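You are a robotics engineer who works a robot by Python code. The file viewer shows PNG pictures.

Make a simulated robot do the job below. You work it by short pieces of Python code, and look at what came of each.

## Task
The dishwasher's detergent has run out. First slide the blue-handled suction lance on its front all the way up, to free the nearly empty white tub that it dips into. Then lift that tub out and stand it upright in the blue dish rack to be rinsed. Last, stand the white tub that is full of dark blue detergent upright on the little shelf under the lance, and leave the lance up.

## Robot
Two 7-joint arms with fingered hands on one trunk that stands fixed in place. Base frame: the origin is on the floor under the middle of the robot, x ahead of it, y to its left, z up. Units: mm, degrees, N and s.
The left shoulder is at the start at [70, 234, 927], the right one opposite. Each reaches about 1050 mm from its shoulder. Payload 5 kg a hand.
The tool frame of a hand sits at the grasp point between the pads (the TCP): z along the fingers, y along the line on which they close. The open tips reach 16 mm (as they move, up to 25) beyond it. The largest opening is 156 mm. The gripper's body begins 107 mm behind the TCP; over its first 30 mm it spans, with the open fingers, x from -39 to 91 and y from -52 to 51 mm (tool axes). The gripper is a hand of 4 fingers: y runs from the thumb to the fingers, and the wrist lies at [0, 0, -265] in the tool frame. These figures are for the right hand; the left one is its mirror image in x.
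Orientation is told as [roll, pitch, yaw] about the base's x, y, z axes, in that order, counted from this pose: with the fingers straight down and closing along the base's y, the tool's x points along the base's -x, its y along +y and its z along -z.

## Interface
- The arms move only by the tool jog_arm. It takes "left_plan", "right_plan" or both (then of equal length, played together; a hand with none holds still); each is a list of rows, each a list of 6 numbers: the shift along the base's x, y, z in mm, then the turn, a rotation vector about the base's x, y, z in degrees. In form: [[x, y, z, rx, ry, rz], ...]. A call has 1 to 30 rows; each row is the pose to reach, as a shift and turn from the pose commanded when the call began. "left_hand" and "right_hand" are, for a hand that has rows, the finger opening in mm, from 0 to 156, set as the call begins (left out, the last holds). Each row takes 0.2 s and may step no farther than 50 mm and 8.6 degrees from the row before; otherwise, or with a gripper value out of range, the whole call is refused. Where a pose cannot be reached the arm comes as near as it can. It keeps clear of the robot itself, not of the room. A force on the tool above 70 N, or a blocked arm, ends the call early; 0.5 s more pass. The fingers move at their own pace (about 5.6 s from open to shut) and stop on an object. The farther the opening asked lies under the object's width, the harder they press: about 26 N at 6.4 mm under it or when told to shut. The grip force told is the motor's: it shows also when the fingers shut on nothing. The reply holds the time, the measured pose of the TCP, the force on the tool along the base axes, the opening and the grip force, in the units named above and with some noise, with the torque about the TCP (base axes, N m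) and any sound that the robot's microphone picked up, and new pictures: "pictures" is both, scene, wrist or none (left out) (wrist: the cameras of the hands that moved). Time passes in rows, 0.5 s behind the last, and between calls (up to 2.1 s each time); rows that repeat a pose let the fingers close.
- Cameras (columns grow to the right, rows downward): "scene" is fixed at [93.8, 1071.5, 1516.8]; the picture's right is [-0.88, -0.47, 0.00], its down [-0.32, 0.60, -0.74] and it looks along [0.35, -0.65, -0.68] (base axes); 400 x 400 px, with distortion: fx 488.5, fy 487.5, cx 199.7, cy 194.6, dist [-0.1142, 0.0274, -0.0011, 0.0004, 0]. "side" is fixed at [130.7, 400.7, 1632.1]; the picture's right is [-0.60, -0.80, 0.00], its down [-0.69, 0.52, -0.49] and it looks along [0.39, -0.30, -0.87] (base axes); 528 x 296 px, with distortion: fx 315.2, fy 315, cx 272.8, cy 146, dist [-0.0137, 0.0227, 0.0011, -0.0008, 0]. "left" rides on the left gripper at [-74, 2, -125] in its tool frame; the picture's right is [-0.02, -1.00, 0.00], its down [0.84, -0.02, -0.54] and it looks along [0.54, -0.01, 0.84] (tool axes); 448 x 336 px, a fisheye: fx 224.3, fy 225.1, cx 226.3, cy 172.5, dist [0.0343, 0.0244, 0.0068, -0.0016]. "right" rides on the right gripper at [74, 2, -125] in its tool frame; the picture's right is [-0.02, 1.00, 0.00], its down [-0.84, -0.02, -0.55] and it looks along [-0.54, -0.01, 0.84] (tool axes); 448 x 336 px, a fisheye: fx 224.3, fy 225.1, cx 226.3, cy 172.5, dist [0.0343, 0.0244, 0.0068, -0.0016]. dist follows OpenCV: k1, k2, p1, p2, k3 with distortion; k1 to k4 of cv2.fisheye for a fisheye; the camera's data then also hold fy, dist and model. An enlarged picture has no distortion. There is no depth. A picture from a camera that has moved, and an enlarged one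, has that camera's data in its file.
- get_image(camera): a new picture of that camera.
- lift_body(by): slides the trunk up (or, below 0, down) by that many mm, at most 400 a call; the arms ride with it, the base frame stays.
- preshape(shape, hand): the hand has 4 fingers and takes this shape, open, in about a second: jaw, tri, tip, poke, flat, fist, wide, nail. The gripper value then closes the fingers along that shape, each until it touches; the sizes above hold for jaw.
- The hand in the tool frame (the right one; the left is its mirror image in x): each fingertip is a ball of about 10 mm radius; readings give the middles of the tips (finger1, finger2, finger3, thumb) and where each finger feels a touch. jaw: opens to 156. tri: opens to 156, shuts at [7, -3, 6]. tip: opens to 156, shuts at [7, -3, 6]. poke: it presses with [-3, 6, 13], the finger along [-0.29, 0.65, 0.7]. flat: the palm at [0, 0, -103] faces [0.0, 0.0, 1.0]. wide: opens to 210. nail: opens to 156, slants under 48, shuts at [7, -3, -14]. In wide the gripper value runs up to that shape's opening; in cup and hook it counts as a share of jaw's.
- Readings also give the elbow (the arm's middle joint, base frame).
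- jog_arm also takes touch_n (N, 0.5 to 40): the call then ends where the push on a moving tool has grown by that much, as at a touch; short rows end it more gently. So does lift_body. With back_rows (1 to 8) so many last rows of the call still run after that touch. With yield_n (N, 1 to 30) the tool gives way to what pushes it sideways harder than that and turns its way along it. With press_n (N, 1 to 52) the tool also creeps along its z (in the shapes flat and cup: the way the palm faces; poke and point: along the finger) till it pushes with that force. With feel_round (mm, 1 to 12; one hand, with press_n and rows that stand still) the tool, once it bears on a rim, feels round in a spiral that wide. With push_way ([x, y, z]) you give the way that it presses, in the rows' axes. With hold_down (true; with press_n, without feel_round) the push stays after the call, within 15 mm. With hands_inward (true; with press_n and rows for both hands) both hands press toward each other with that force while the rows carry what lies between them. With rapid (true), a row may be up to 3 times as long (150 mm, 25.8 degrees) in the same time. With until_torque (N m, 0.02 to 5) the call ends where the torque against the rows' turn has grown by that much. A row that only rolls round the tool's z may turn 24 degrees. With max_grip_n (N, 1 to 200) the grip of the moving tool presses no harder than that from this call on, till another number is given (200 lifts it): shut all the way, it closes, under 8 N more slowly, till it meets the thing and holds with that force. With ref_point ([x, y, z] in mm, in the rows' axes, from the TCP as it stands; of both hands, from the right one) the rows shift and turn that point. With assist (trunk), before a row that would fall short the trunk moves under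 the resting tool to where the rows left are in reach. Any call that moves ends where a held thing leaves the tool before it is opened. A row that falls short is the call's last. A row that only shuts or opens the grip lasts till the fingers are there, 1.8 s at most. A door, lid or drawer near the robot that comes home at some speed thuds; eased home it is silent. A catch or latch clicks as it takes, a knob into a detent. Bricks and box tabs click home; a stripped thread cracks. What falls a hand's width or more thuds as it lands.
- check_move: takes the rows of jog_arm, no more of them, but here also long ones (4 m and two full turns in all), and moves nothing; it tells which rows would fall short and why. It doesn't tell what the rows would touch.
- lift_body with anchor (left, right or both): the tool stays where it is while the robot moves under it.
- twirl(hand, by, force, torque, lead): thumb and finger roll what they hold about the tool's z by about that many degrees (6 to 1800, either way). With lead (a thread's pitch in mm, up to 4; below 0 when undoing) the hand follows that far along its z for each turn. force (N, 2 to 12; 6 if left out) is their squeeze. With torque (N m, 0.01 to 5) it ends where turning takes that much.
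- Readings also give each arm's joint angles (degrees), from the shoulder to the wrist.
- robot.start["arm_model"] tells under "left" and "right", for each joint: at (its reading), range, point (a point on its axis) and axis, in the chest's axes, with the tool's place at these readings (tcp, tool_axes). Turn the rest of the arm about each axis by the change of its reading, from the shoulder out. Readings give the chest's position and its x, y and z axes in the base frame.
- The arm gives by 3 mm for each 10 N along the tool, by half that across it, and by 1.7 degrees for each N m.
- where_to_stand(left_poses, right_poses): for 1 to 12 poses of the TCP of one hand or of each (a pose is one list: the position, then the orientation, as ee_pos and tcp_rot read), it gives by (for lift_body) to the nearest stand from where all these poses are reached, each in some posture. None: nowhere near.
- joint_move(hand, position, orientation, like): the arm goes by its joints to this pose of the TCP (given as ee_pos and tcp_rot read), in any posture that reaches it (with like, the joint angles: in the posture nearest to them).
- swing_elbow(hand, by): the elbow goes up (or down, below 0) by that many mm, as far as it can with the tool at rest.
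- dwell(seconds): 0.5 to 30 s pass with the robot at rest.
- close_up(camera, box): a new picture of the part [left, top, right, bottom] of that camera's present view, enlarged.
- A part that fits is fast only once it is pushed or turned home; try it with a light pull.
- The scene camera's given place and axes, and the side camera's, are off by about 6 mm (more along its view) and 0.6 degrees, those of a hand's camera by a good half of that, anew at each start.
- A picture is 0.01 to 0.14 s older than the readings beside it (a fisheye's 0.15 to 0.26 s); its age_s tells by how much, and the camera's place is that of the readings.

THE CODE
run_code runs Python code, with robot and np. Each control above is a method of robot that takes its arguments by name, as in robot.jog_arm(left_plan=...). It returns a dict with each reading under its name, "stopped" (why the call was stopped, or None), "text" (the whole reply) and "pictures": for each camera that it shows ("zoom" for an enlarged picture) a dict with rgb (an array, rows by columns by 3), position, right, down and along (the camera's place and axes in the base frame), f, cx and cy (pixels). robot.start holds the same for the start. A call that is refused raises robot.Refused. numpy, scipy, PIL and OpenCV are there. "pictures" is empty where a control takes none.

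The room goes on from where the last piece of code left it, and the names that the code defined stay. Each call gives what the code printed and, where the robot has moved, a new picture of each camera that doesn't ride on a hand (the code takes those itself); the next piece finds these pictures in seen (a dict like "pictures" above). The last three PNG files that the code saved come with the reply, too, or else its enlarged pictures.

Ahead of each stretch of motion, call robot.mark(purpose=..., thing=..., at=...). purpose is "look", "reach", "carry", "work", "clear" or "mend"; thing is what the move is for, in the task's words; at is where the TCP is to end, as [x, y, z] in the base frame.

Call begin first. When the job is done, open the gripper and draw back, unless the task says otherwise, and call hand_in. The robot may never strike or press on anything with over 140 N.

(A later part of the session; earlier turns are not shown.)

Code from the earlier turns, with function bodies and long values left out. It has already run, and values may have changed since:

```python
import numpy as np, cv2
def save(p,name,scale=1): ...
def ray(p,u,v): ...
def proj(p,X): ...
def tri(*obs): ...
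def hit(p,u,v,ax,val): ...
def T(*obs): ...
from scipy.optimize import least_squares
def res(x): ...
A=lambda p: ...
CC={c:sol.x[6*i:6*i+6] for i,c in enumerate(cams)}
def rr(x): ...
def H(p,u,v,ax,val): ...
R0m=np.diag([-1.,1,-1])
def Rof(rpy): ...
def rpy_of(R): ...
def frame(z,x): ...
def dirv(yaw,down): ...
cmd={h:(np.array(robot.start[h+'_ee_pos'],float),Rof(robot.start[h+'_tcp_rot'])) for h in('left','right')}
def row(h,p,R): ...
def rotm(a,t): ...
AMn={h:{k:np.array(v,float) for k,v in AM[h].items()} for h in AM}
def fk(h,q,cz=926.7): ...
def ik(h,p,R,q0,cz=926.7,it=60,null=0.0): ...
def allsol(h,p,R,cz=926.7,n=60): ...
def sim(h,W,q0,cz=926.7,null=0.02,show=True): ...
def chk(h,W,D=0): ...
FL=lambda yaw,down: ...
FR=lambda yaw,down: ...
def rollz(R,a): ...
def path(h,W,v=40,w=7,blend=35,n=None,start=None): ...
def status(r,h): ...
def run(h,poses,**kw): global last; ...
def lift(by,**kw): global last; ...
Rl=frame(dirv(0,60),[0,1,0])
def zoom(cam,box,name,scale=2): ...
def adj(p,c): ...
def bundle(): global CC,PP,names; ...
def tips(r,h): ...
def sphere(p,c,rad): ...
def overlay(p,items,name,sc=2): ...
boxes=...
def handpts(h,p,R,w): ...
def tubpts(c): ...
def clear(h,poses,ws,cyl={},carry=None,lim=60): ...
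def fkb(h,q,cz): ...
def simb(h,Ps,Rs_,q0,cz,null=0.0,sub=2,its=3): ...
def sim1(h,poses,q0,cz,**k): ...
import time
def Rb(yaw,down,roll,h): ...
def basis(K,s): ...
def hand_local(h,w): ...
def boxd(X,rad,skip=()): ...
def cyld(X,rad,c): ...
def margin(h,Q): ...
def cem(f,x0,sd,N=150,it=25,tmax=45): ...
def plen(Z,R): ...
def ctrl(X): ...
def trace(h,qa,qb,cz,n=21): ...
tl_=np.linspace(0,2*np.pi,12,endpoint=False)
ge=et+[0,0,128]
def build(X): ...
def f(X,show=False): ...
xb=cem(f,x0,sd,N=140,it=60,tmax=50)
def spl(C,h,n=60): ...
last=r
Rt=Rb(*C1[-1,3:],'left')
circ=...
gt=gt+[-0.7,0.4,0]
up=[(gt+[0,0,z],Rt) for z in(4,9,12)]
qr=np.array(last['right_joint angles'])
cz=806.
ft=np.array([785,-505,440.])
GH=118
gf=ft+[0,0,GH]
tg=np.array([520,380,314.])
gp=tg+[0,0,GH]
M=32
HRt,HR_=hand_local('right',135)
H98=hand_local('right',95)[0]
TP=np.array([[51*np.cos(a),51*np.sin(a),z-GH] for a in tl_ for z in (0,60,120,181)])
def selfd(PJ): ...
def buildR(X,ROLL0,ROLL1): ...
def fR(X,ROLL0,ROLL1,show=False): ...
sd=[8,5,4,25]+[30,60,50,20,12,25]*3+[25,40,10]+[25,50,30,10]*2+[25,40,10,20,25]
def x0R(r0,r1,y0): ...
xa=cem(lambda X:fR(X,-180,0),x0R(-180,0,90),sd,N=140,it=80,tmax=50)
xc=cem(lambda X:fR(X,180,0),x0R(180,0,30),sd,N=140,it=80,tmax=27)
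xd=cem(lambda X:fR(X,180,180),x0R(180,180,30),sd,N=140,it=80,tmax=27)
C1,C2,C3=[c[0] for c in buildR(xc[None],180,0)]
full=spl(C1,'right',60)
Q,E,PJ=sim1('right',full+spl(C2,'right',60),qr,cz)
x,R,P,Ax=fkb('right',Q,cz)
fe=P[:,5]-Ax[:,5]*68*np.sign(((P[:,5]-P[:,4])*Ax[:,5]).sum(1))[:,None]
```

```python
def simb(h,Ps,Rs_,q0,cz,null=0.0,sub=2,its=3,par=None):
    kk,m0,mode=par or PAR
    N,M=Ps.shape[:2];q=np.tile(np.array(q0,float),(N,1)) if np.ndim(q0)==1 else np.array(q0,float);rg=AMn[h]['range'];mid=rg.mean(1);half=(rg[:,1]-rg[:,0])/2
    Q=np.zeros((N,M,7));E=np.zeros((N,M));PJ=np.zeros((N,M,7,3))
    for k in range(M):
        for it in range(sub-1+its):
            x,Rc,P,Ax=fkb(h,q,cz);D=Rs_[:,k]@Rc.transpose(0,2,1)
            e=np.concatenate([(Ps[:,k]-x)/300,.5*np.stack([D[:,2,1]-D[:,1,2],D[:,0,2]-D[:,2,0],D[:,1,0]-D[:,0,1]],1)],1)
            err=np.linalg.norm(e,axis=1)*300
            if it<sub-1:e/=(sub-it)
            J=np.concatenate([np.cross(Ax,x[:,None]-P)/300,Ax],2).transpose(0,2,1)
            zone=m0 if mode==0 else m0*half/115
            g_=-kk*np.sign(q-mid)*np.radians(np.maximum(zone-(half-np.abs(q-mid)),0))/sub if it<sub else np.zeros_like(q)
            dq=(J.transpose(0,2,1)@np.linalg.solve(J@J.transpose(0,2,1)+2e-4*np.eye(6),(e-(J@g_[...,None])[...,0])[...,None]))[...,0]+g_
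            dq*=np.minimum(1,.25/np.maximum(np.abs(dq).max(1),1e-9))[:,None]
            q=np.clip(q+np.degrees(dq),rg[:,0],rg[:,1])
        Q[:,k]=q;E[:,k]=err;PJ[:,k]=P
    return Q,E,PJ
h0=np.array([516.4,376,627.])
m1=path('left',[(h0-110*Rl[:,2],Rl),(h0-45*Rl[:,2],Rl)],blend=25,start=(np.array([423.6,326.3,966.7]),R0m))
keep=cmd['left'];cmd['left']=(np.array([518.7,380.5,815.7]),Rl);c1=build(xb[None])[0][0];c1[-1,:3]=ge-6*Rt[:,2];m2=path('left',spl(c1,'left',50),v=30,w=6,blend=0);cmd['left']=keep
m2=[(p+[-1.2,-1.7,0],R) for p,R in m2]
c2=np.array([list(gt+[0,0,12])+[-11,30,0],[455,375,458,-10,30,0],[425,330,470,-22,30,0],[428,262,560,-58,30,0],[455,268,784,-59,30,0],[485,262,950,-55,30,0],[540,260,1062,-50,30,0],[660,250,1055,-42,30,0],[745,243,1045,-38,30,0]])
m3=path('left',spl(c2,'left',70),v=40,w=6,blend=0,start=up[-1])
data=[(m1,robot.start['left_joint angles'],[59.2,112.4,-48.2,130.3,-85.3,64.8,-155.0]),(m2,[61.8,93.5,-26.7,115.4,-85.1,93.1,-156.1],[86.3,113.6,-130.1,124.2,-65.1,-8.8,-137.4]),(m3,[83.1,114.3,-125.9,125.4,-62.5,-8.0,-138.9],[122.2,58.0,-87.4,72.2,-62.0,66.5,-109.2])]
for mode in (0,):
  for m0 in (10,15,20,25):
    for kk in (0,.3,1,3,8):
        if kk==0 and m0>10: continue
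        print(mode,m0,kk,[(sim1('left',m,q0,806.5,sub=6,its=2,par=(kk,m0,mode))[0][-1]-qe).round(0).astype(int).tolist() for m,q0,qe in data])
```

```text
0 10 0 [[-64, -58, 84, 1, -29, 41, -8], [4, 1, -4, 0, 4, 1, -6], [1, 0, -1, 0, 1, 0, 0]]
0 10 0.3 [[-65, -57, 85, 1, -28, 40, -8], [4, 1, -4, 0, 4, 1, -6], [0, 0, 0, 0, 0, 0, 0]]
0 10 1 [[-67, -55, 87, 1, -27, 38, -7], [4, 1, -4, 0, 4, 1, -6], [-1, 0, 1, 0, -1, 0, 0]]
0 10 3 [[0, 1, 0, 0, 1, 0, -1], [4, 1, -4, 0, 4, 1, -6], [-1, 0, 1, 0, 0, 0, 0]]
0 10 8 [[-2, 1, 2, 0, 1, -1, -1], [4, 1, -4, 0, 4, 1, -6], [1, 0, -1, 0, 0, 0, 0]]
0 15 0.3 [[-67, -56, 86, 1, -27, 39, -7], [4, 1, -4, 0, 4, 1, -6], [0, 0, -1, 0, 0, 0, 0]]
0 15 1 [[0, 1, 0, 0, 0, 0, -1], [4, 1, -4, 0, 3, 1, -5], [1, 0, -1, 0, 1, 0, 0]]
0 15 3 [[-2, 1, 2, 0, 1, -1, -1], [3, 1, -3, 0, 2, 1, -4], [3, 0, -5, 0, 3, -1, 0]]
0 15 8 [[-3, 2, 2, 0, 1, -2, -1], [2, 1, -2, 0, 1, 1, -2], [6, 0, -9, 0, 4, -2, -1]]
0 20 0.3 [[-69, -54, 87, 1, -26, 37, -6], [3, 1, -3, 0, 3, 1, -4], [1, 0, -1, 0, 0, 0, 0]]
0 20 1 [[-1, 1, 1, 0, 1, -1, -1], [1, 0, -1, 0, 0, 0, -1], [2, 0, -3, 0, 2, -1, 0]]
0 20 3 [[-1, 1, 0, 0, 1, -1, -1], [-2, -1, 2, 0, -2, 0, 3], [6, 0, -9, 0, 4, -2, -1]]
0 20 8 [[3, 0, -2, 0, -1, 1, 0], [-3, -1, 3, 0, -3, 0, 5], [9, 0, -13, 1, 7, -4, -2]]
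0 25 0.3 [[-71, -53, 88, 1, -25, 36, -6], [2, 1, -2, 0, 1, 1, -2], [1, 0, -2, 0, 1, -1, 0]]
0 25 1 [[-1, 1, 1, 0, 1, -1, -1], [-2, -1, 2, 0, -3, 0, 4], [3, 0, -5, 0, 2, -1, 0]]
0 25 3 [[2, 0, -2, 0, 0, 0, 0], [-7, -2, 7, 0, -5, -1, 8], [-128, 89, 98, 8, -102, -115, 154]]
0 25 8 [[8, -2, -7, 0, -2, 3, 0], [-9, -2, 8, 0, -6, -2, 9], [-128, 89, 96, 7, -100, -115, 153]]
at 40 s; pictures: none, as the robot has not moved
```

```python
PAR=(1,20,0)
fR(xc[None],180,0,True)
x0=xc.copy();x0[1]=3;x0[2]=26
xe=cem(lambda X:fR(X,180,0),x0,np.array(sd)*.7,N=140,it=70,tmax=45);print(xe);fR(xe[None],180,0,True)
C1,C2,C3=[c[0] for c in buildR(xe[None],180,0)]
print(chk('right',spl(C1,'right',15)+spl(C2,'right',12)+[(z[:3],Rb(*z[3:],'right')) for z in C3[[0,-1]]]))
```

```text
[2034.1] [232.5] 12.921417074513556 0.12310241726461978 11.371291991974061 [199. 144. 105.  81.  69.  61.  54.  46.  46.  54.  52.  47.  45.  46.  47.  49.  50.  51.  52.  54.  60.  71.  69.  64.  61.  63.  66.  70.  75.  76.  75.  72.] [13. 15. 16. 17. 16. 15. 20. 30. 40. 46. 36. 35. 35. 39. 43. 45. 47. 47. 47. 46. 45. 43. 40. 37. 34. 30. 26. 14. 14. 14. 14. 14.]
[[ 452.    8. 1005.   63.   90.  243.  143.   22.  -87.   85.  140. -114.  -14.  272. -336. 1077.]
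 [ 474. -166.  842.   66.   81.  227.  139.   60.  -98.  121.  130.  -99.  -44.  205. -523.  956.]
 [ 507. -295.  719.   39.   80.  194.  133.   81. -108.  130.  109.  -95.  -64.  140. -576.  858.]
 [ 546. -386.  643.    4.   76.  155.  127.   90. -114.  130.   90.  -89.  -79.  104. -585.  814.]
 [ 587. -445.  609.  -23.   64.  116.  122.   92. -120.  130.   68.  -80.  -91.   91. -586.  800.]
 [ 623. -476.  593.  -36.   45.   76.  115.   90. -126.  131.   37.  -75. -107.  101. -585.  799.]
 [ 654. -485.  577.  -31.   23.   37.  103.   90. -131.  127.   -2.  -65. -128.   97. -585.  790.]
 [ 707. -490.  562.  -18.    5.    8.   91.   86. -129.  109.  -38.  -52. -130.  123. -582.  786.]
 [ 785. -505.  576.  -13.    0.    0.   90.   76. -126.   93.  -47.  -46. -125.  180. -569.  787.]
 [ 594. -318.  579.    7.    0.    0.   86.   98. -129.  126.  -72.  -44. -127.   48. -585.  787.]
 [ 529. -212.  562.   21.    0.    0.   80.   96. -129.  131.  -87.  -42. -121.   54. -586.  788.]
 [ 500. -108.  515.   27.    0.    0.   70.   76. -129.  128.  -80.  -57. -133.  168. -568.  748.]
 [ 488.   -6.  468.   27.    0.    0.   60.   53. -125.  120.  -70.  -69. -143.  262. -498.  672.]
 [ 490.   85.  449.   27.    0.    0.   55.   37. -121.  112.  -63.  -73. -149.  303. -423.  620.]
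 [ 501.  177.  446.   28.    0.    0.   52.   23. -116.  103.  -56.  -74. -154.  325. -343.  588.]
 [ 515.  286.  446.   28.    0.    0.   51.    6. -114.   88.  -49.  -73. -155.  335. -241.  574.]
 [ 520.  380.  432.   28.    0.    0.   49.  -10. -115.   69.  -46.  -71. -153.  318. -145.  571.]
 [ 396.  314.  432.   28.    0.    0.   45.   -2. -121.   88.  -50.  -86. -158.  306. -193.  547.]]
cem 69 3094.6151758854553
[ -15.    -2.5   32.1   60.7  479.  -139.7  849.9   81.2   88.4  259.5  512.3 -373.2  613.3   12.2   87.6  187.9  672.1 -468.   591.1  -53.7   45.4   82.2  597.7 -298.2    4.9  523.4 -233.2  599.2
   25.8  474.9  -11.8  430.8   27.4  501.8  173.2   27.9  511.2  282.9]
[2018.9] [229.2] 12.801463319696836 0.1366959524141799 11.371287382164567 [199. 150. 115.  94.  85.  71.  66.  59.  58.  54.  50.  46.  45.  46.  46.  45.  45.  46.  46.  48.  55.  65.  58.  54.  53.  56.  61.  66.  72.  75.  75.  71.] [13. 15. 17. 18. 18. 17. 20. 28. 38. 43. 35. 36. 35. 40. 44. 47. 48. 48. 48. 46. 44. 41. 39. 36. 33. 31. 23. 14. 14. 14. 14. 14.]
[[ 452.    8. 1005.   61.   90.  241.  143.   22.  -87.   85.  140. -114.  -14.  272. -336. 1077.]
 [ 480. -149.  842.   63.   88.  241.  144.   51. -104.  116.  132. -100.  -27.  220. -488.  999.]
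 [ 509. -274.  720.   38.   85.  212.  140.   73. -116.  128.  113.  -95.  -43.  164. -562.  897.]
 [ 549. -363.  642.    5.   77.  171.  135.   87. -123.  130.   92.  -87.  -61.  117. -583.  828.]
 [ 597. -419.  605.  -20.   63.  129.  130.   90. -129.  131.   67.  -78.  -77.  105. -585.  808.]
 [ 639. -450.  589.  -33.   45.   87.  118.   87. -131.  130.   36.  -73.  -95.  119. -583.  808.]
 [ 666. -467.  574.  -29.   23.   43.  103.   87. -131.  126.   -2.  -64. -121.  114. -584.  794.]
 [ 710. -484.  562.  -19.    5.    9.   91.   84. -129.  109.  -37.  -54. -130.  132. -580.  786.]
 [ 785. -505.  576.  -15.    0.    0.   90.   76. -126.   93.  -44.  -48. -127.  183. -567.  786.]
 [ 596. -297.  581.    9.    0.    0.   86.   96. -129.  126.  -72.  -44. -127.   57. -586.  786.]
 [ 531. -207.  564.   21.    0.    0.   80.   95. -129.  131.  -86.  -43. -122.   60. -586.  787.]
 [ 500. -111.  509.   26.    0.    0.   69.   75. -129.  127.  -80.  -57. -132.  170. -567.  746.]
 [ 487.   -5.  457.   27.    0.    0.   59.   52. -125.  119.  -71.  -69. -142.  263. -495.  667.]
 [ 491.   94.  441.   28.    0.    0.   54.   35. -120.  110.  -63.  -73. -149.  304. -414.  613.]
 [ 502.  187.  444.   28.    0.    0.   51.   21. -116.  101.  -56.  -74. -154.  325. -334.  583.]
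 [ 511.  284.  446.   28.    0.    0.   51.    6. -114.   89.  -50.  -74. -156.  334. -243.  572.]
 [ 520.  380.  432.   28.    0.    0.   49.  -10. -115.   69.  -46.  -71. -153.  318. -145.  571.]
 [ 396.  314.  432.   28.    0.    0.   45.   -2. -121.   88.  -50.  -86. -158.  306. -193.  547.]]
right hand would fall short: row 16, 17, 18, 19, 20, 21, 22, 23, 24, 25 (row 16: joint 3, 5 at its end (1 is at the shoulder); short by 17.0 mm and 28.0 degrees; another posture of the arm reaches the last pose; with assist the robot looks for a place from which the rows are in reach)
at 40 s; pictures: scene, side
```

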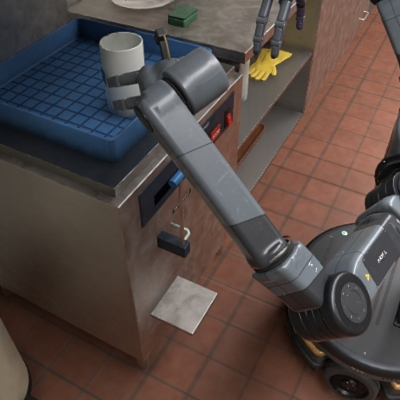

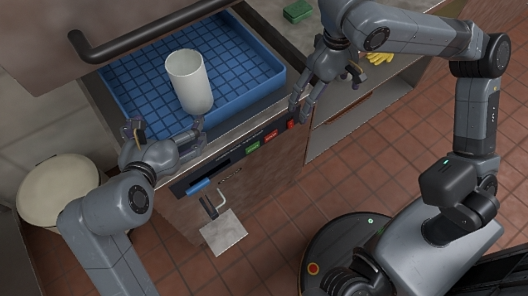

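```python
def rows(h,poses):
    out=[];prev=np.zeros(3)
    for p,R in poses:
        r_=np.array(row(h,p,R));v=r_[3:];n=np.linalg.norm(v)
        if n>90:
            v2=v*(n-360)/n
            if np.linalg.norm(v2-prev)<np.linalg.norm(v-prev): v=v2
        prev=v;out.append([float(a) for a in np.r_[r_[:3],v]])
    return out
def chk(h,W): return robot.check_move(**{h+'_plan':rows(h,W)})['text'].split('\n')[0]
def run(h,poses,**kw):
    global last
    r=robot.jog_arm(**{h+'_plan':rows(h,poses)},**kw); last=r
    if r['stopped']: cmd[h]=(np.array(r[h+'_ee_pos'],float),Rof(r[h+'_tcp_rot']))
    else: cmd[h]=(np.array(poses[-1][0],float),poses[-1][1])
    status(r,h);return r
for x_ in (xe,xc):
    C1,C2,C3=[c[0] for c in buildR(x_[None],180,0)]
    print(chk('right',spl(C1,'right',15)+spl(C2,'right',12)+[(z[:3],Rb(*z[3:],'right')) for z in C3[[0,-1]]]))
# a variant that ends level in front of the tub
C1b=np.array([C1[0],[462,-163,849,75,82,240],[515,-390,612,12,88,172],[610,-505,590,-55,48,75],[640,-490,570,-25,12,12],[665,-478,560,-13.3,0,0]])
W=spl(C1b,'right',60);ps_=path('right',W,v=48,w=8.2,blend=0);print(len(ps_),clear('right',ps_,140,{'tub':ft},lim=80))
Q,E,PJ=sim1('right',ps_+path('right',[(gf,FR(-13.3,0))],start=ps_[-1])+spl(C2,'right',30),qr,cz);print(margin('right',Q)[4:].min(0),E.max(),Q[len(ps_)-1],np.abs(np.diff(Q,axis=0)).max(0))
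print(chk('right',spl(C1b,'right',14)+[(gf,FR(-13.3,0))]+spl(C2,'right',12)+[(z[:3],Rb(*z[3:],'right')) for z in C3[[0,-1]]]))
```

```text
every row is in reach
every row is in reach
33 {'hood': (64, 1), 'bar': (-1, 0), 'counter': (54, 10), 'tub': (50, 24), 'mid': (68, 26)}
[25.1 13.9 17.4 10.2 27.4 13.6 16.7] 0.009130646030888603 [  86.7   91.  -127.9  111.3  -54.2  -52.6 -129.3] [ 3.3  9.7  3.2 15.9  9.8  4.3  7.9]
every row is in reach
at 40 s; pictures: scene, side
```

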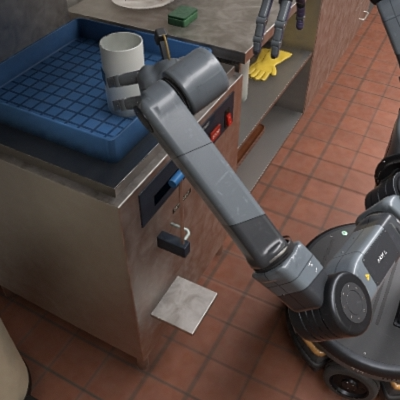

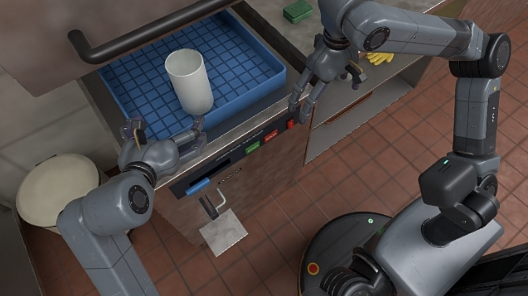

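```python
for k in range(60,40,-1):
    ps_=path('right',W[:k],v=48,w=8.2,blend=0)
    if len(ps_)<=30: break
print(k,ps_[-1][0],rpy_of(ps_[-1][1]));print([clear('right',[q_],150).get('bar') for q_ in [cmd['right']]+ps_[:4]])
print(np.linalg.norm(np.diff(np.array(rows('right',ps_))[:,3:],axis=0),axis=1).max())
cl=clear('right',ps_[4:],145,{'tub':ft});c=chk('right',ps_);print(cl,c)
if 'every' in c and all(v[0]>35 for v in cl.values()):
    robot.mark(purpose='reach',thing='white tub full of dark blue detergent',at=[float(v) for v in gf])
    r=run('right',ps_,right_hand=135,pictures='wrist');R2=r['pictures']['right'];R2['cam']='right'
    overlay(R2,[(A(R2),circ(ft+[0,0,181]),'red'),(A(R2),circ(ft),'red')]+[(A(R2),sphere(A(R2),c_,10),'yellow') for c_ in tips(r,'right')],'r2.png')
```

```text
54 [ 644.7 -487.1  569. ] [-51.1  70.3 103.1]
[(-4, 0), (-1, 0), (10, 0), (34, 0), None]
8.505181592183014
{'counter': (54, 6), 'tub': (50, 20)} every row is in reach
Traceback (most recent call last):
  File "code41", line 10, in <module>
    r=run('right',ps_,right_hand=135,pictures='wrist');R2=r['pictures']['right'];R2['cam']='right'
  File "code40", line 14, in run
    r=robot.jog_arm(**{h+'_plan':rows(h,poses)},**kw); last=r
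Refused: row 12 steps farther than a row can; nothing moved
at 40 s; pictures: scene, side
```

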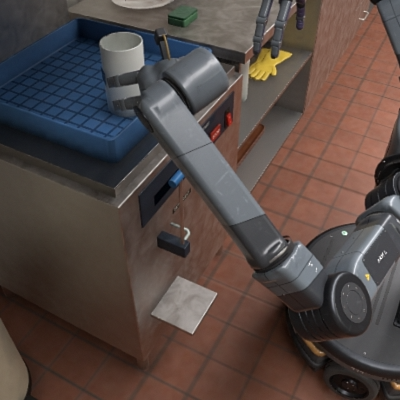

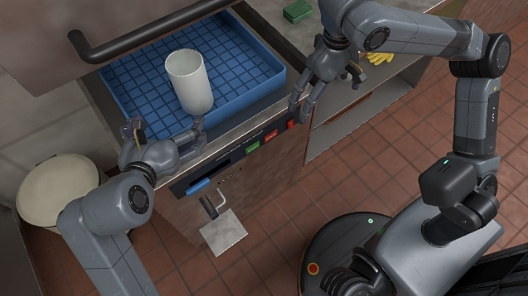

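```python
print(np.linalg.norm(np.diff(np.array(rows('right',ps_))[:,:3],axis=0),axis=1).round(1))
for k in range(60,40,-1):
    ps_=path('right',W[:k],v=45,w=8.0,blend=0)
    if len(ps_)<=30: break
d_=np.diff(np.array(rows('right',ps_)),axis=0);print(k,ps_[-1][0],np.linalg.norm(d_[:,:3],axis=1).max(),np.linalg.norm(d_[:,3:],axis=1).max())
cl=clear('right',ps_[4:],145,{'tub':ft});c=chk('right',ps_);print(cl,c)
if 'every' in c and all(v[0]>35 for v in cl.values()):
    robot.mark(purpose='reach',thing='white tub full of dark blue detergent',at=[float(v) for v in gf])
    r=run('right',ps_,right_hand=135,pictures='wrist');R2=r['pictures']['right'];R2['cam']='right'
    overlay(R2,[(A(R2),circ(ft+[0,0,181]),'red'),(A(R2),circ(ft),'red')]+[(A(R2),sphere(A(R2),c_,10),'yellow') for c_ in tips(r,'right')],'r2.png')
```

```text
[26.5 39.6 46.8 47.8 47.9 48.  48.1 48.3 48.7 49.2 50.1 48.3 36.8 24.4 18.  13.5 10.7  8.9  7.4  6.4  5.7  5.2  5.   4.9  5.   5.2  4.7  3.4  1.2]
52 [ 638.6 -489.1  571.9] 46.59122616621459 8.435157110871097
{'counter': (54, 6), 'tub': (50, 21)} every row is in reach
t 46.1 stopped: None
  ee_pos [638.6, -491.0, 573.7];  tcp_rot [-51.9, 62.0, 97.4];  contact_force [0.3, -0.2, 0.3];  ft_torque [0.02, 0.01, -0.03];  width 136.4;  grasp_force 0.0;  joint angles [83.6, 94.3, -117.1, 126.4, -16.2, -60.0, -135.8];  elbow [72.9, -586.4, 792.8]; chest [1.6, 1.1, 803.4]
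  right joints allow a turn about the tool's z of : [310.0, -30.0]
at 46 s; pictures: scene, side, r2.png
```

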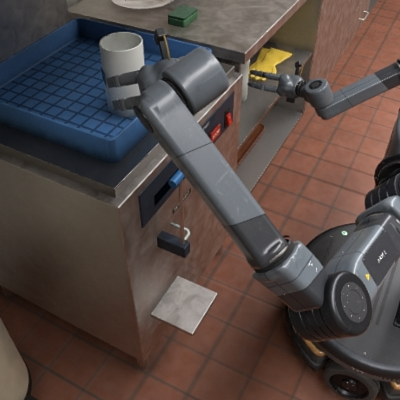

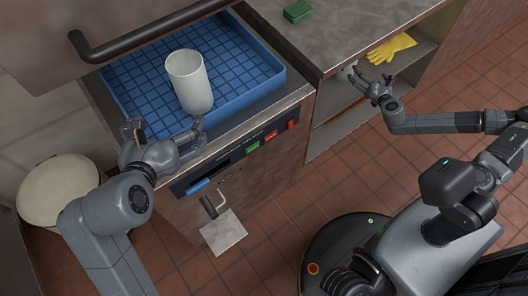

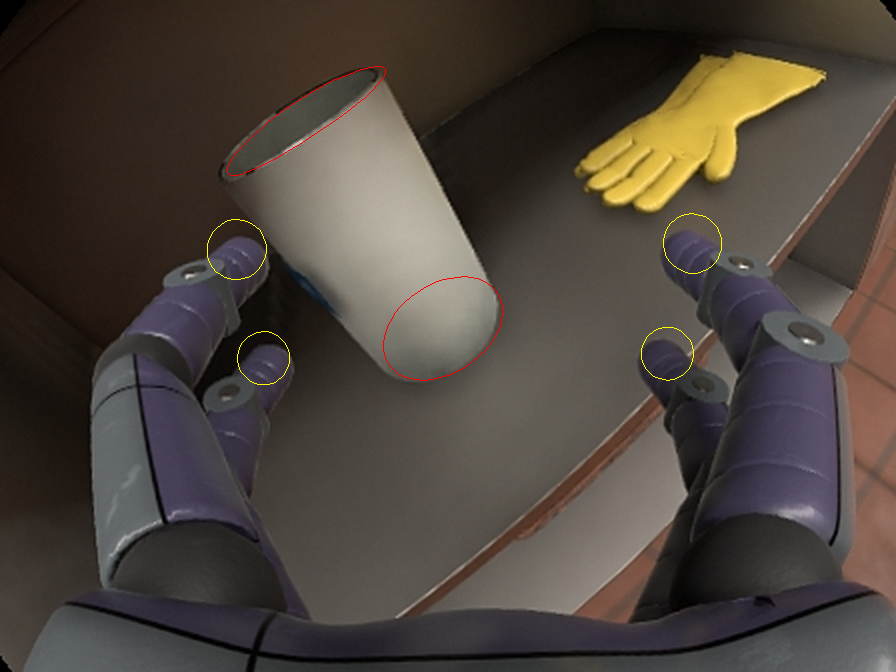

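```python
z25=zoom('right',[90,20,270,200],'z25.png')
z26=zoom('right',[95,100,375,210],'z26.png')
z27=zoom('side',[320,40,420,110],'z27.png')
tp=tips(last,'right');print(last['right_fingertips'])
overlay(z26,[(z26,sphere(z26,c,10),'yellow') for c in tp],'z26.png')
overlay(z27,[(A(z27),sphere(A(z27),c,10),'yellow') for c in tp]+[(A(z27),circ(ft),'red')],'z27.png')
```

```text
[[22.5, 76.5, 7.8], [-21.4, 76.8, 7.0], [-21.4, -76.5, 7.0], [22.3, -76.1, 6.8]]
at 46 s; pictures: z25.png, z26.png, z27.png
```

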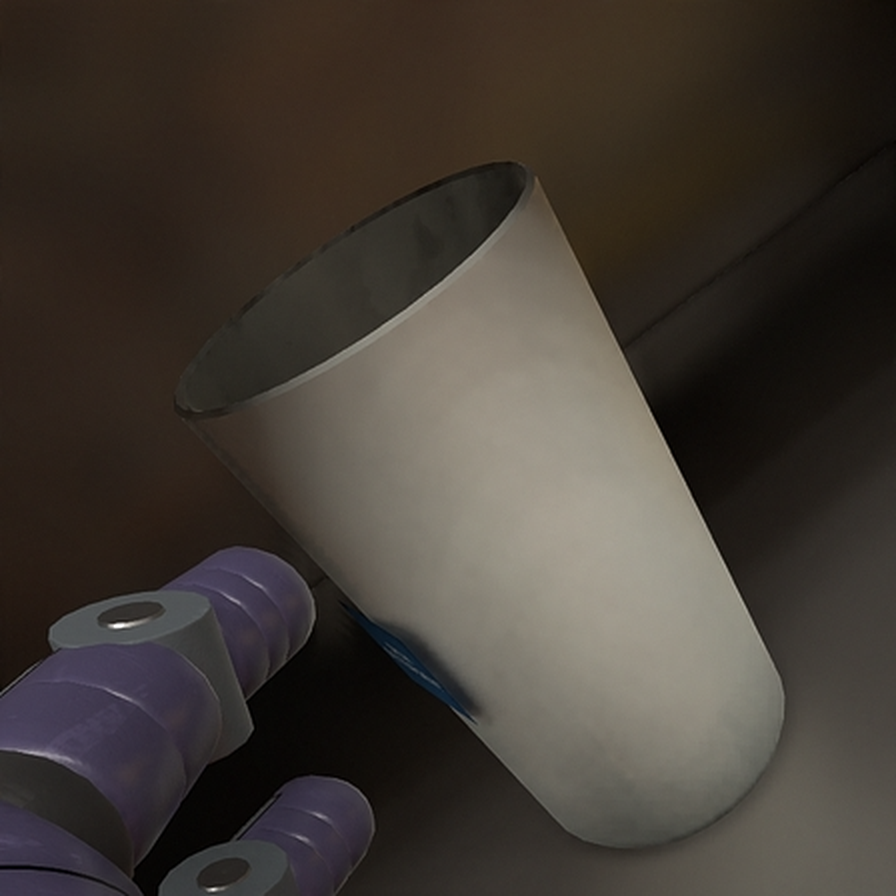

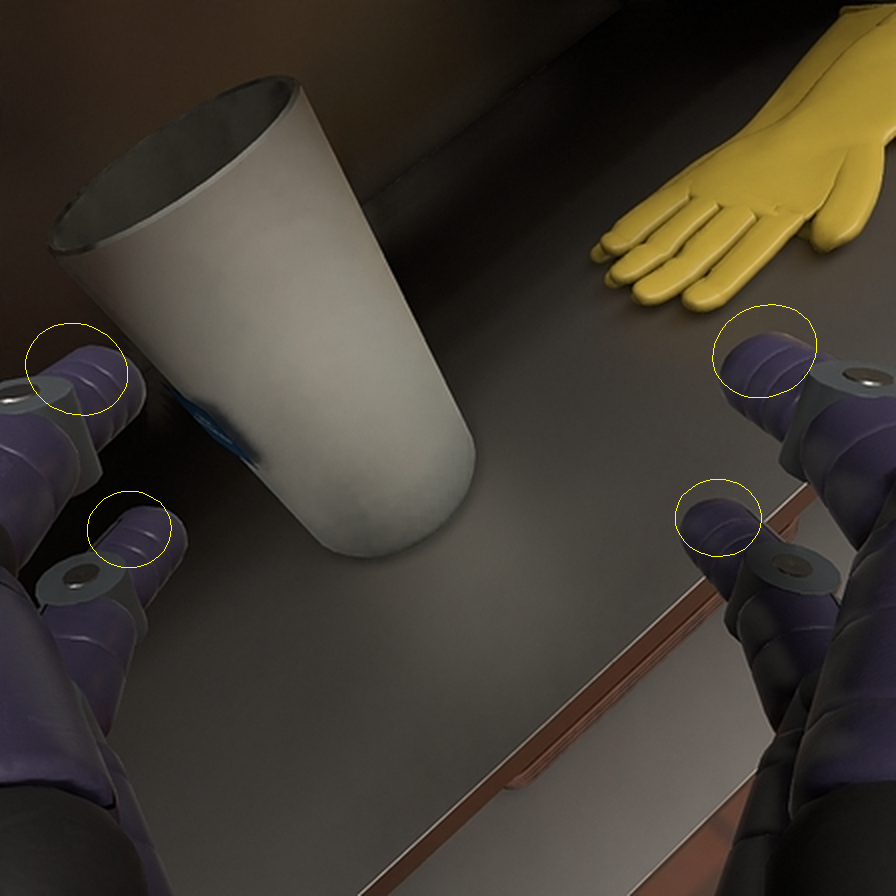

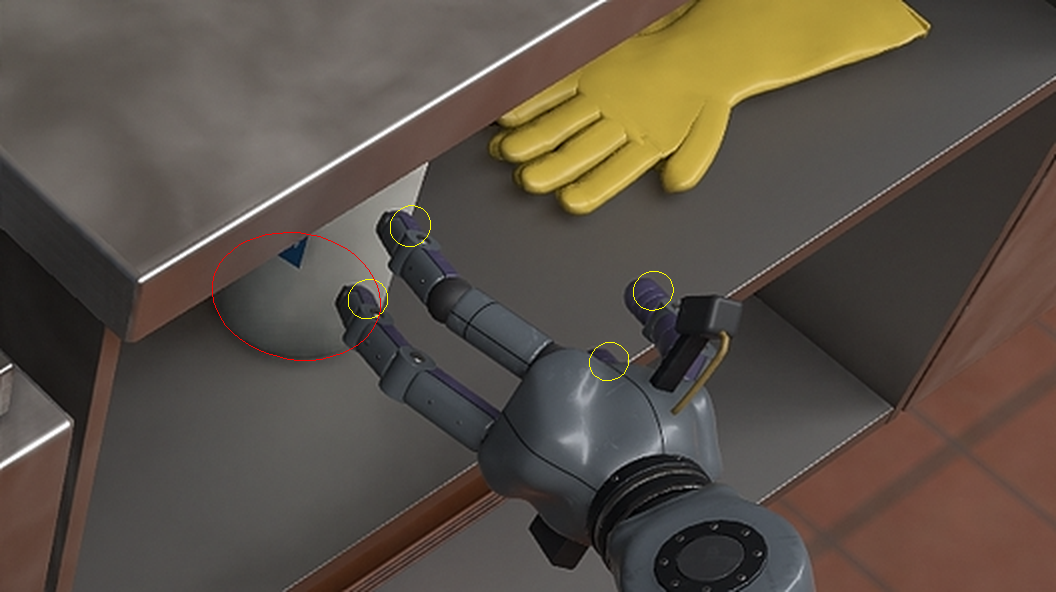

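```python
obs=np.array([(772,377),(724,537),(146,545),(96,391)])
def rf(c): return np.r_[((proj(adj(z26,c),tp)+.5)*2-.5-obs).ravel()/3,(c[3:]-CC['right'][3:])/.15,c[:3]/4]
s=least_squares(rf,CC['right']);print(s.x.round(2).tolist(),s.fun.round(1));CC['right']=s.x
rimp=[(174,400),(210,340),(280,275),(370,216),(460,171),(515,161),(537,178)]
sidep=[(560,222),(627,355),(700,505),(770,652),(215,450),(290,535),(520,775),(555,817)]
def ff(x):
    r_=[];c=A(z25);t=np.linspace(0,2*np.pi,1500);pr_=(proj(c,np.c_[x[0]+49.3*np.cos(t),x[1]+49.3*np.sin(t),x[2]+0*t])+.5)*2-.5
    for u in rimp: r_.append(np.linalg.norm(pr_-u,axis=1).min()/3)
    for u,v in sidep:
        o,d=ray(c,(u+.5)/2-.5,(v+.5)/2-.5);n=np.array([-d[1],d[0]])/np.hypot(*d[:2]);r_.append(abs((x[:2]-o[:2])@n)-x[3])
    return r_
s=least_squares(ff,[785,-505,621,49],diff_step=1e-3);print(s.x,np.round(s.fun,1))
ft2=np.r_[s.x[:2],s.x[2]-181]
overlay(z25,[(A(z25),circ(ft2+[0,0,181]),'red'),(A(z25),circ(ft2,45),'red')],'o1.png')
print(H(A(z26),500,768,0,631),H(A(z26),750,535,0,632))
```

```text
[-2.62, -4.53, -1.96, 0.03, -0.08, -0.45] [-0.1  0.2  0.1  0.3 -0.5 -0.2  0.3 -0.4  0.1 -0.1  0.3 -0.7 -1.1 -0.5]
[ 779.3 -503.4  628.4   49.6] [ 0.5  0.1  0.6  0.2  0.4  0.6  0.1 -0.7  0.1  0.4  0.4  0.2  0.9 -1.1 -0.2]
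[ 631.  -455.4  440.7] [ 632.  -590.5  441.4]
at 46 s; pictures: o1.png
```

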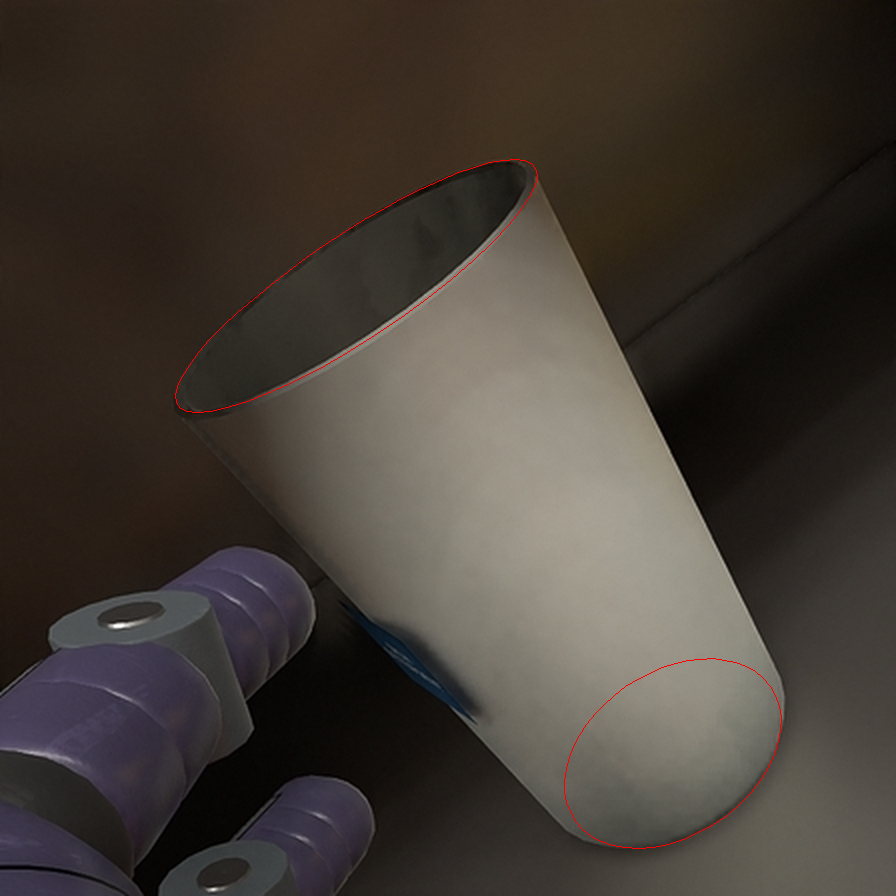

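```python
ft=np.array([779.5,-503.5,446.]);Rg=FR(-13.3,0);gf=ft+[0,0,120]-4*Rg[:,2]
ps_=path('right',[(gf-95*Rg[:,2],Rb(-15,2,3,'right')),(gf-60*Rg[:,2],Rg),(gf,Rg)],v=28,w=7,blend=15)
cl=clear('right',ps_,128,{'tub':ft});c=chk('right',ps_);print(len(ps_),cl,c)
if 'every' in c and all(v[0]>11 for v in cl.values()):
    robot.mark(purpose='reach',thing='white tub full of dark blue detergent',at=[float(v) for v in gf])
    r=run('right',ps_,right_hand=128,pictures='wrist');R3=r['pictures']['right'];R3['cam']='right'
    overlay(R3,[(A(R3),circ(ft+[0,0,z]),'red') for z in (5,60,120,150,181)],'r3.png')
    print(Rof(r['right_tcp_rot']).round(3).tolist(),gf)
    z28=zoom('scene',[220,40,320,140],'z28.png')
```

```text
11 {'tub': (15, 10)} every row is in reach
t 48.7 stopped: None
  ee_pos [776.9, -502.1, 566.0];  tcp_rot [60.0, 89.8, -133.2];  contact_force [-0.3, 0.6, 0.2];  ft_torque [0.0, 0.04, 0.02];  width 125.3;  grasp_force 0.1;  joint angles [84.2, 77.2, -120.9, 93.6, -48.3, -46.5, -125.6];  elbow [170.3, -568.8, 782.3]; chest [-0.7, -0.4, 806.6]
  right joints allow a turn about the tool's z of : [300.0, -50.0]
[[0.002, -0.228, 0.974], [0.003, -0.974, -0.228], [1.0, 0.003, -0.002]] [ 775.6 -502.6  566. ]
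at 49 s; pictures: scene, side, r3.png, z28.png
```

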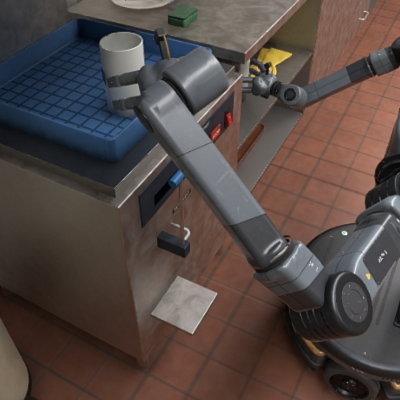

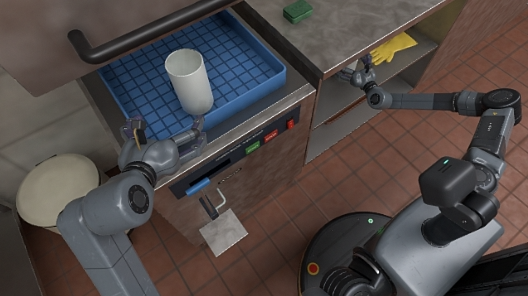

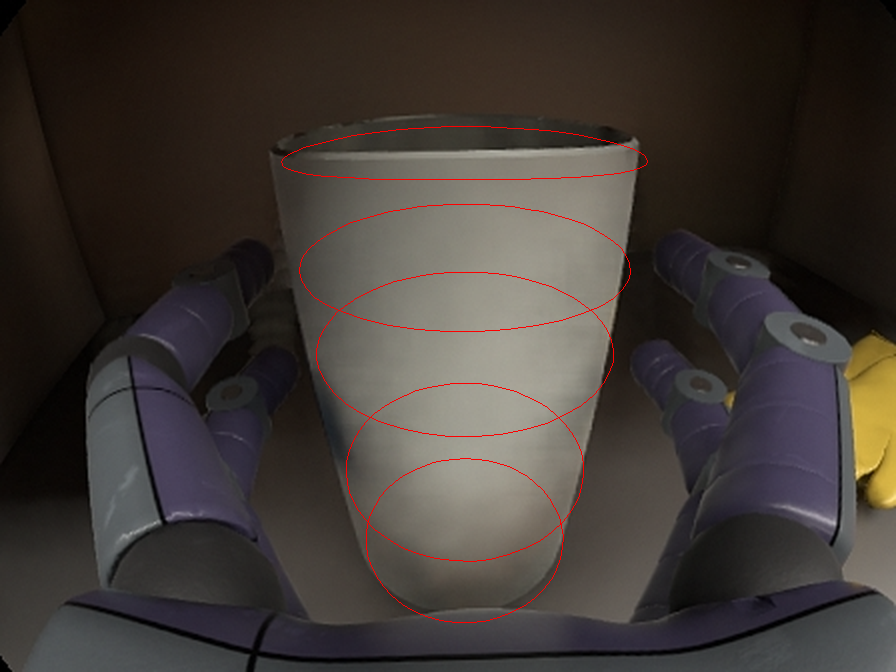

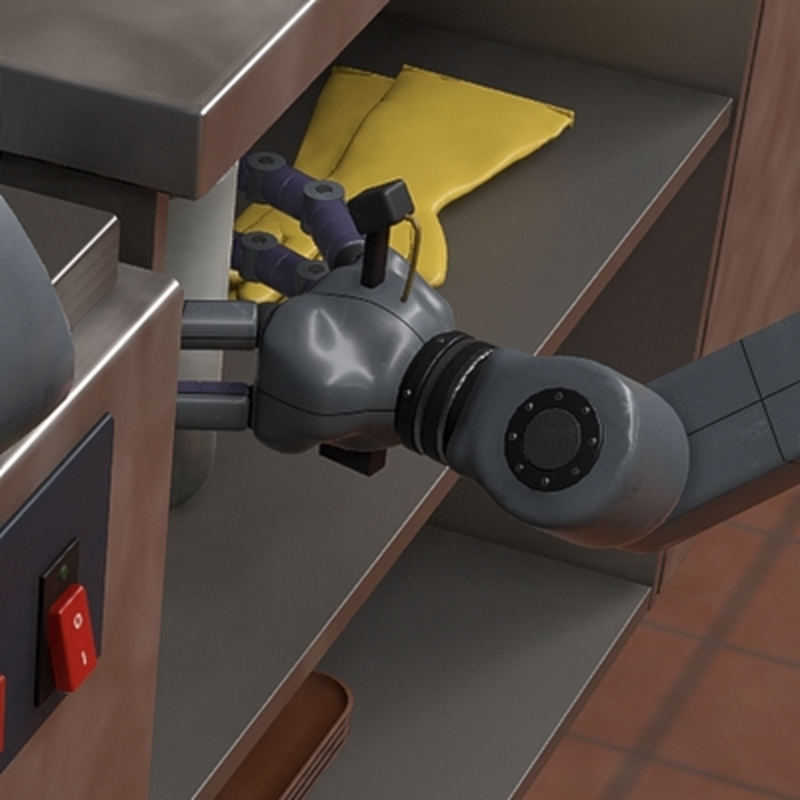

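```python
def fit_sides(p,pp,x0):
    def f_(x):
        r_=[]
        for u,v in pp:
            o,d=ray(p,(u+.5)/2-.5,(v+.5)/2-.5);n=np.array([-d[1],d[0]])/np.hypot(*d[:2]);r_.append(abs((x[:2]-o[:2])@n)-49.3)
        return r_
    s=least_squares(f_,x0);print(s.x,s.fun.round(1));return s.x
cxy=fit_sides(A(R3),[(272,155),(296,290),(325,440),(360,550),(640,146),(620,290),(592,420),(566,535)],ft[:2])
assert np.linalg.norm(cxy-ft[:2])<6
ft=np.r_[cxy,450.];gf=ft+[0,0,118]-4.5*Rg[:,2];print(gf)
cmd['right']=(cmd['right'][0]+[0.7,0.3,0],Rg)
r=run('right',[(gf,Rg)]*7,right_hand=80,max_grip_n=30);print(r['right_fingertips'])
if not r['stopped'] and r['right_grasp_force']>18 and all(t is not None for t in r.get('right_touch',[None])) and len(r['right_touch'])==4:
    R4=robot.get_image(camera='right')['pictures']['right'];R4['cam']='right';save(R4,'r4.png',2)
    robot.mark(purpose='carry',thing='white tub full of dark blue detergent, to the little shelf under the lance',at=[516.,378.,432.])
    r=run('right',[(gf+[0,0,z],Rg) for z in(2,6,11,16,19,20)],pictures='wrist');R5=r['pictures']['right'];R5['cam']='right';save(R5,'r5.png',2);print(r['right_fingertips'],Rof(r['right_tcp_rot']).round(3).tolist())
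```

```text
[ 779.3 -501. ] [-0.4 -0.7  1.1  0.1 -0.4 -0.2 -0.6  1.1]
[ 774.9 -499.9  568. ]
t 50.2 stopped: None
  ee_pos [772.8, -501.2, 567.9];  tcp_rot [73.9, 89.8, -119.5];  contact_force [-0.1, -0.8, -0.6];  ft_torque [0.0, -0.03, -0.16];  width 89.8;  grasp_force 25.8;  joint angles [84.2, 77.4, -120.8, 94.4, -47.7, -47.0, -126.4];  elbow [174.3, -570.4, 778.0]; chest [-0.6, -0.4, 806.6]
  left_mean force : [-0.2, 0.03, 0.04]
  right_mean force : [-0.08, 0.1, -0.11]
  right_touch : [[21.4, 47.9, 7.9], [-21.5, 47.4, 8.5], [-21.9, -49.2, 5.1], [21.8, -49.8, -1.2]]
  right joints allow a turn about the tool's z of : [300.0, -50.0]
[[21.9, 54.2, 5.5], [-21.6, 53.1, 6.1], [-22.2, -54.0, 5.9], [22.1, -55.2, 5.8]]
t 52.4 stopped: None
  ee_pos [774.0, -500.0, 589.7];  tcp_rot [27.2, 89.7, -166.2];  contact_force [0.3, -0.4, -10.7];  ft_torque [-0.01, 0.03, -0.01];  width 89.6;  grasp_force 26.0;  joint angles [85.5, 79.5, -119.3, 96.6, -46.3, -44.8, -129.2];  elbow [161.9, -572.7, 781.1]; chest [1.0, -0.5, 807.6]
  right_touch : [[21.7, 48.7, 7.9], [-21.7, 46.1, 7.6], [-21.4, -48.9, 5.5], [22.5, -49.9, -1.2]]
  right joints allow a turn about the tool's z of : [300.0, -40.0]
[[21.9, 54.2, 5.5], [-21.6, 53.1, 6.1], [-22.2, -54.0, 5.9], [22.1, -55.2, 5.8]] [[0.005, -0.232, 0.973], [0.001, -0.973, -0.232], [1.0, 0.002, -0.005]]
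at 52 s; pictures: scene, side, r4.png, r5.png
```

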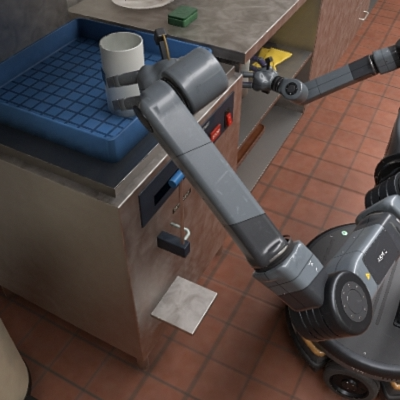

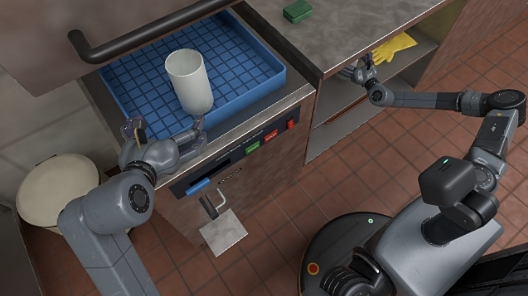

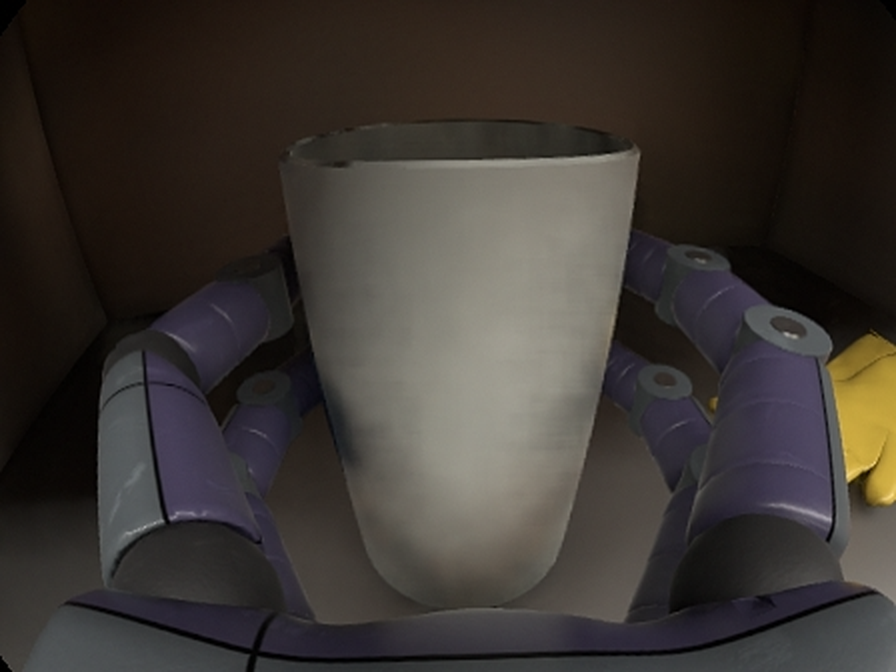

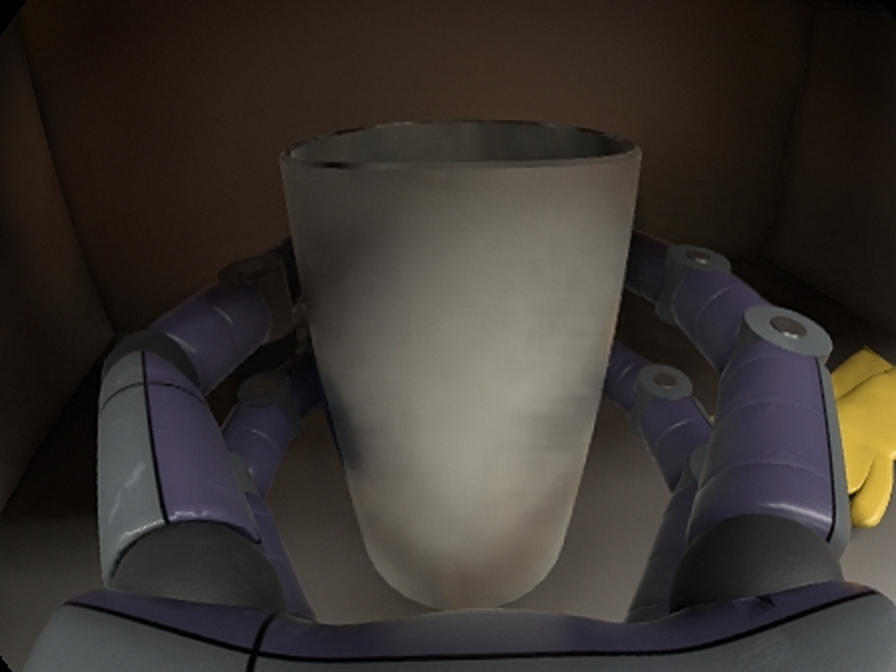

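```python
Rp=FR(28,0);tg=np.array([519.5,380.2,314.]);gp=tg+[0,0,118]-6*Rp[:,2]
p0=cmd['right'][0]
C2=np.array([list(p0)+[-13.3,0,0],[610,-365,594,0,0,0],[505,-265,598,24,0,0],[470,-30,455,27,0,0],[490,120,448,28,0,0],[503,215,448,28,0,0]])
ps_=path('right',spl(C2,'right',60),v=36,w=5,blend=0,n=30)
rest=[(gp+[0,0,16],Rp),(gp,Rp),(gp-140*Rp[:,2],Rp)]
cl=clear('right',[(p+6*R[:,2],R) for p,R in ps_],92,carry=118);c=chk('right',ps_[1::2]+rest);print(cl,c)
Q,E,PJ=sim1('right',ps_+path('right',rest,start=ps_[-1],blend=0),last['right_joint angles'],807);print(margin('right',Q).min(0),E.max(),np.abs(np.diff(Q,axis=0)).max(0),selfd(PJ).min())
print(np.linalg.norm(np.diff([p for p,R in ps_],axis=0),axis=1).round(0))
if 'every' in c and all(v[0]>(17 if k=='tub-mid' else 25) for k,v in cl.items()):
    r=run('right',ps_,pictures='wrist');R6=r['pictures']['right'];R6['cam']='right';save(R6,'r6.png',2)
    Rm=Rof(r['right_tcp_rot']);print(Rm.round(3).tolist());cb=np.array(r['right_ee_pos'])+6*Rm[:,2]-[0,0,118]
    z29=zoom('scene',[140,180,280,340],'z29.png');overlay(z29,[(A(z29),circ(cb+[0,0,181]),'red'),(A(z29),circ(cb,45),'red')],'z29.png')
    z30=zoom('side',[190,160,320,265],'z30.png');overlay(z30,[(A(z30),circ(cb+[0,0,181]),'red'),(A(z30),circ(cb,45),'red')],'z30.png')
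```

```text
{'tub-mid': (25, 10), 'tub-sideL': (57, 13), 'tub-dw': (28, 29), 'dw': (36, 29), 'tub-shelf': (38, 29)} every row is in reach
[84.8 13.7 17.2 11.7 73.3 27.7 14.2] 0.0008963218128774814 [3.2 6.7 2.1 6.9 5.3 4.4 4. ] 7.2517268950008
[17. 26. 30. 30. 31. 31. 32. 31. 31. 32. 32. 31. 32. 31. 31. 32. 32. 32. 31. 31. 33. 33. 32. 31. 32. 31. 26. 18.  6.]
t 59.4 stopped: None
  ee_pos [502.6, 212.8, 448.6];  tcp_rot [101.7, 89.8, -50.2];  contact_force [0.1, 0.4, -10.6];  ft_torque [-0.07, -0.01, 0.01];  width 89.5;  grasp_force 26.0;  joint angles [48.7, 18.3, -112.6, 98.5, -56.1, -72.3, -156.5];  elbow [317.2, -312.4, 570.0]; chest [0.7, -0.4, 806.5]
  right_touch : [[22.1, 47.7, 7.7], [-21.5, 47.4, 7.0], [-21.8, -49.1, 4.8], [21.6, -49.5, -1.3]]
  right joints allow a turn about the tool's z of : [340.0, -40.0]
[[-0.002, 0.471, 0.882], [0.003, -0.882, 0.471], [1.0, 0.003, 0.001]]
at 59 s; pictures: scene, side, r6.png, z29.png, z30.png
```

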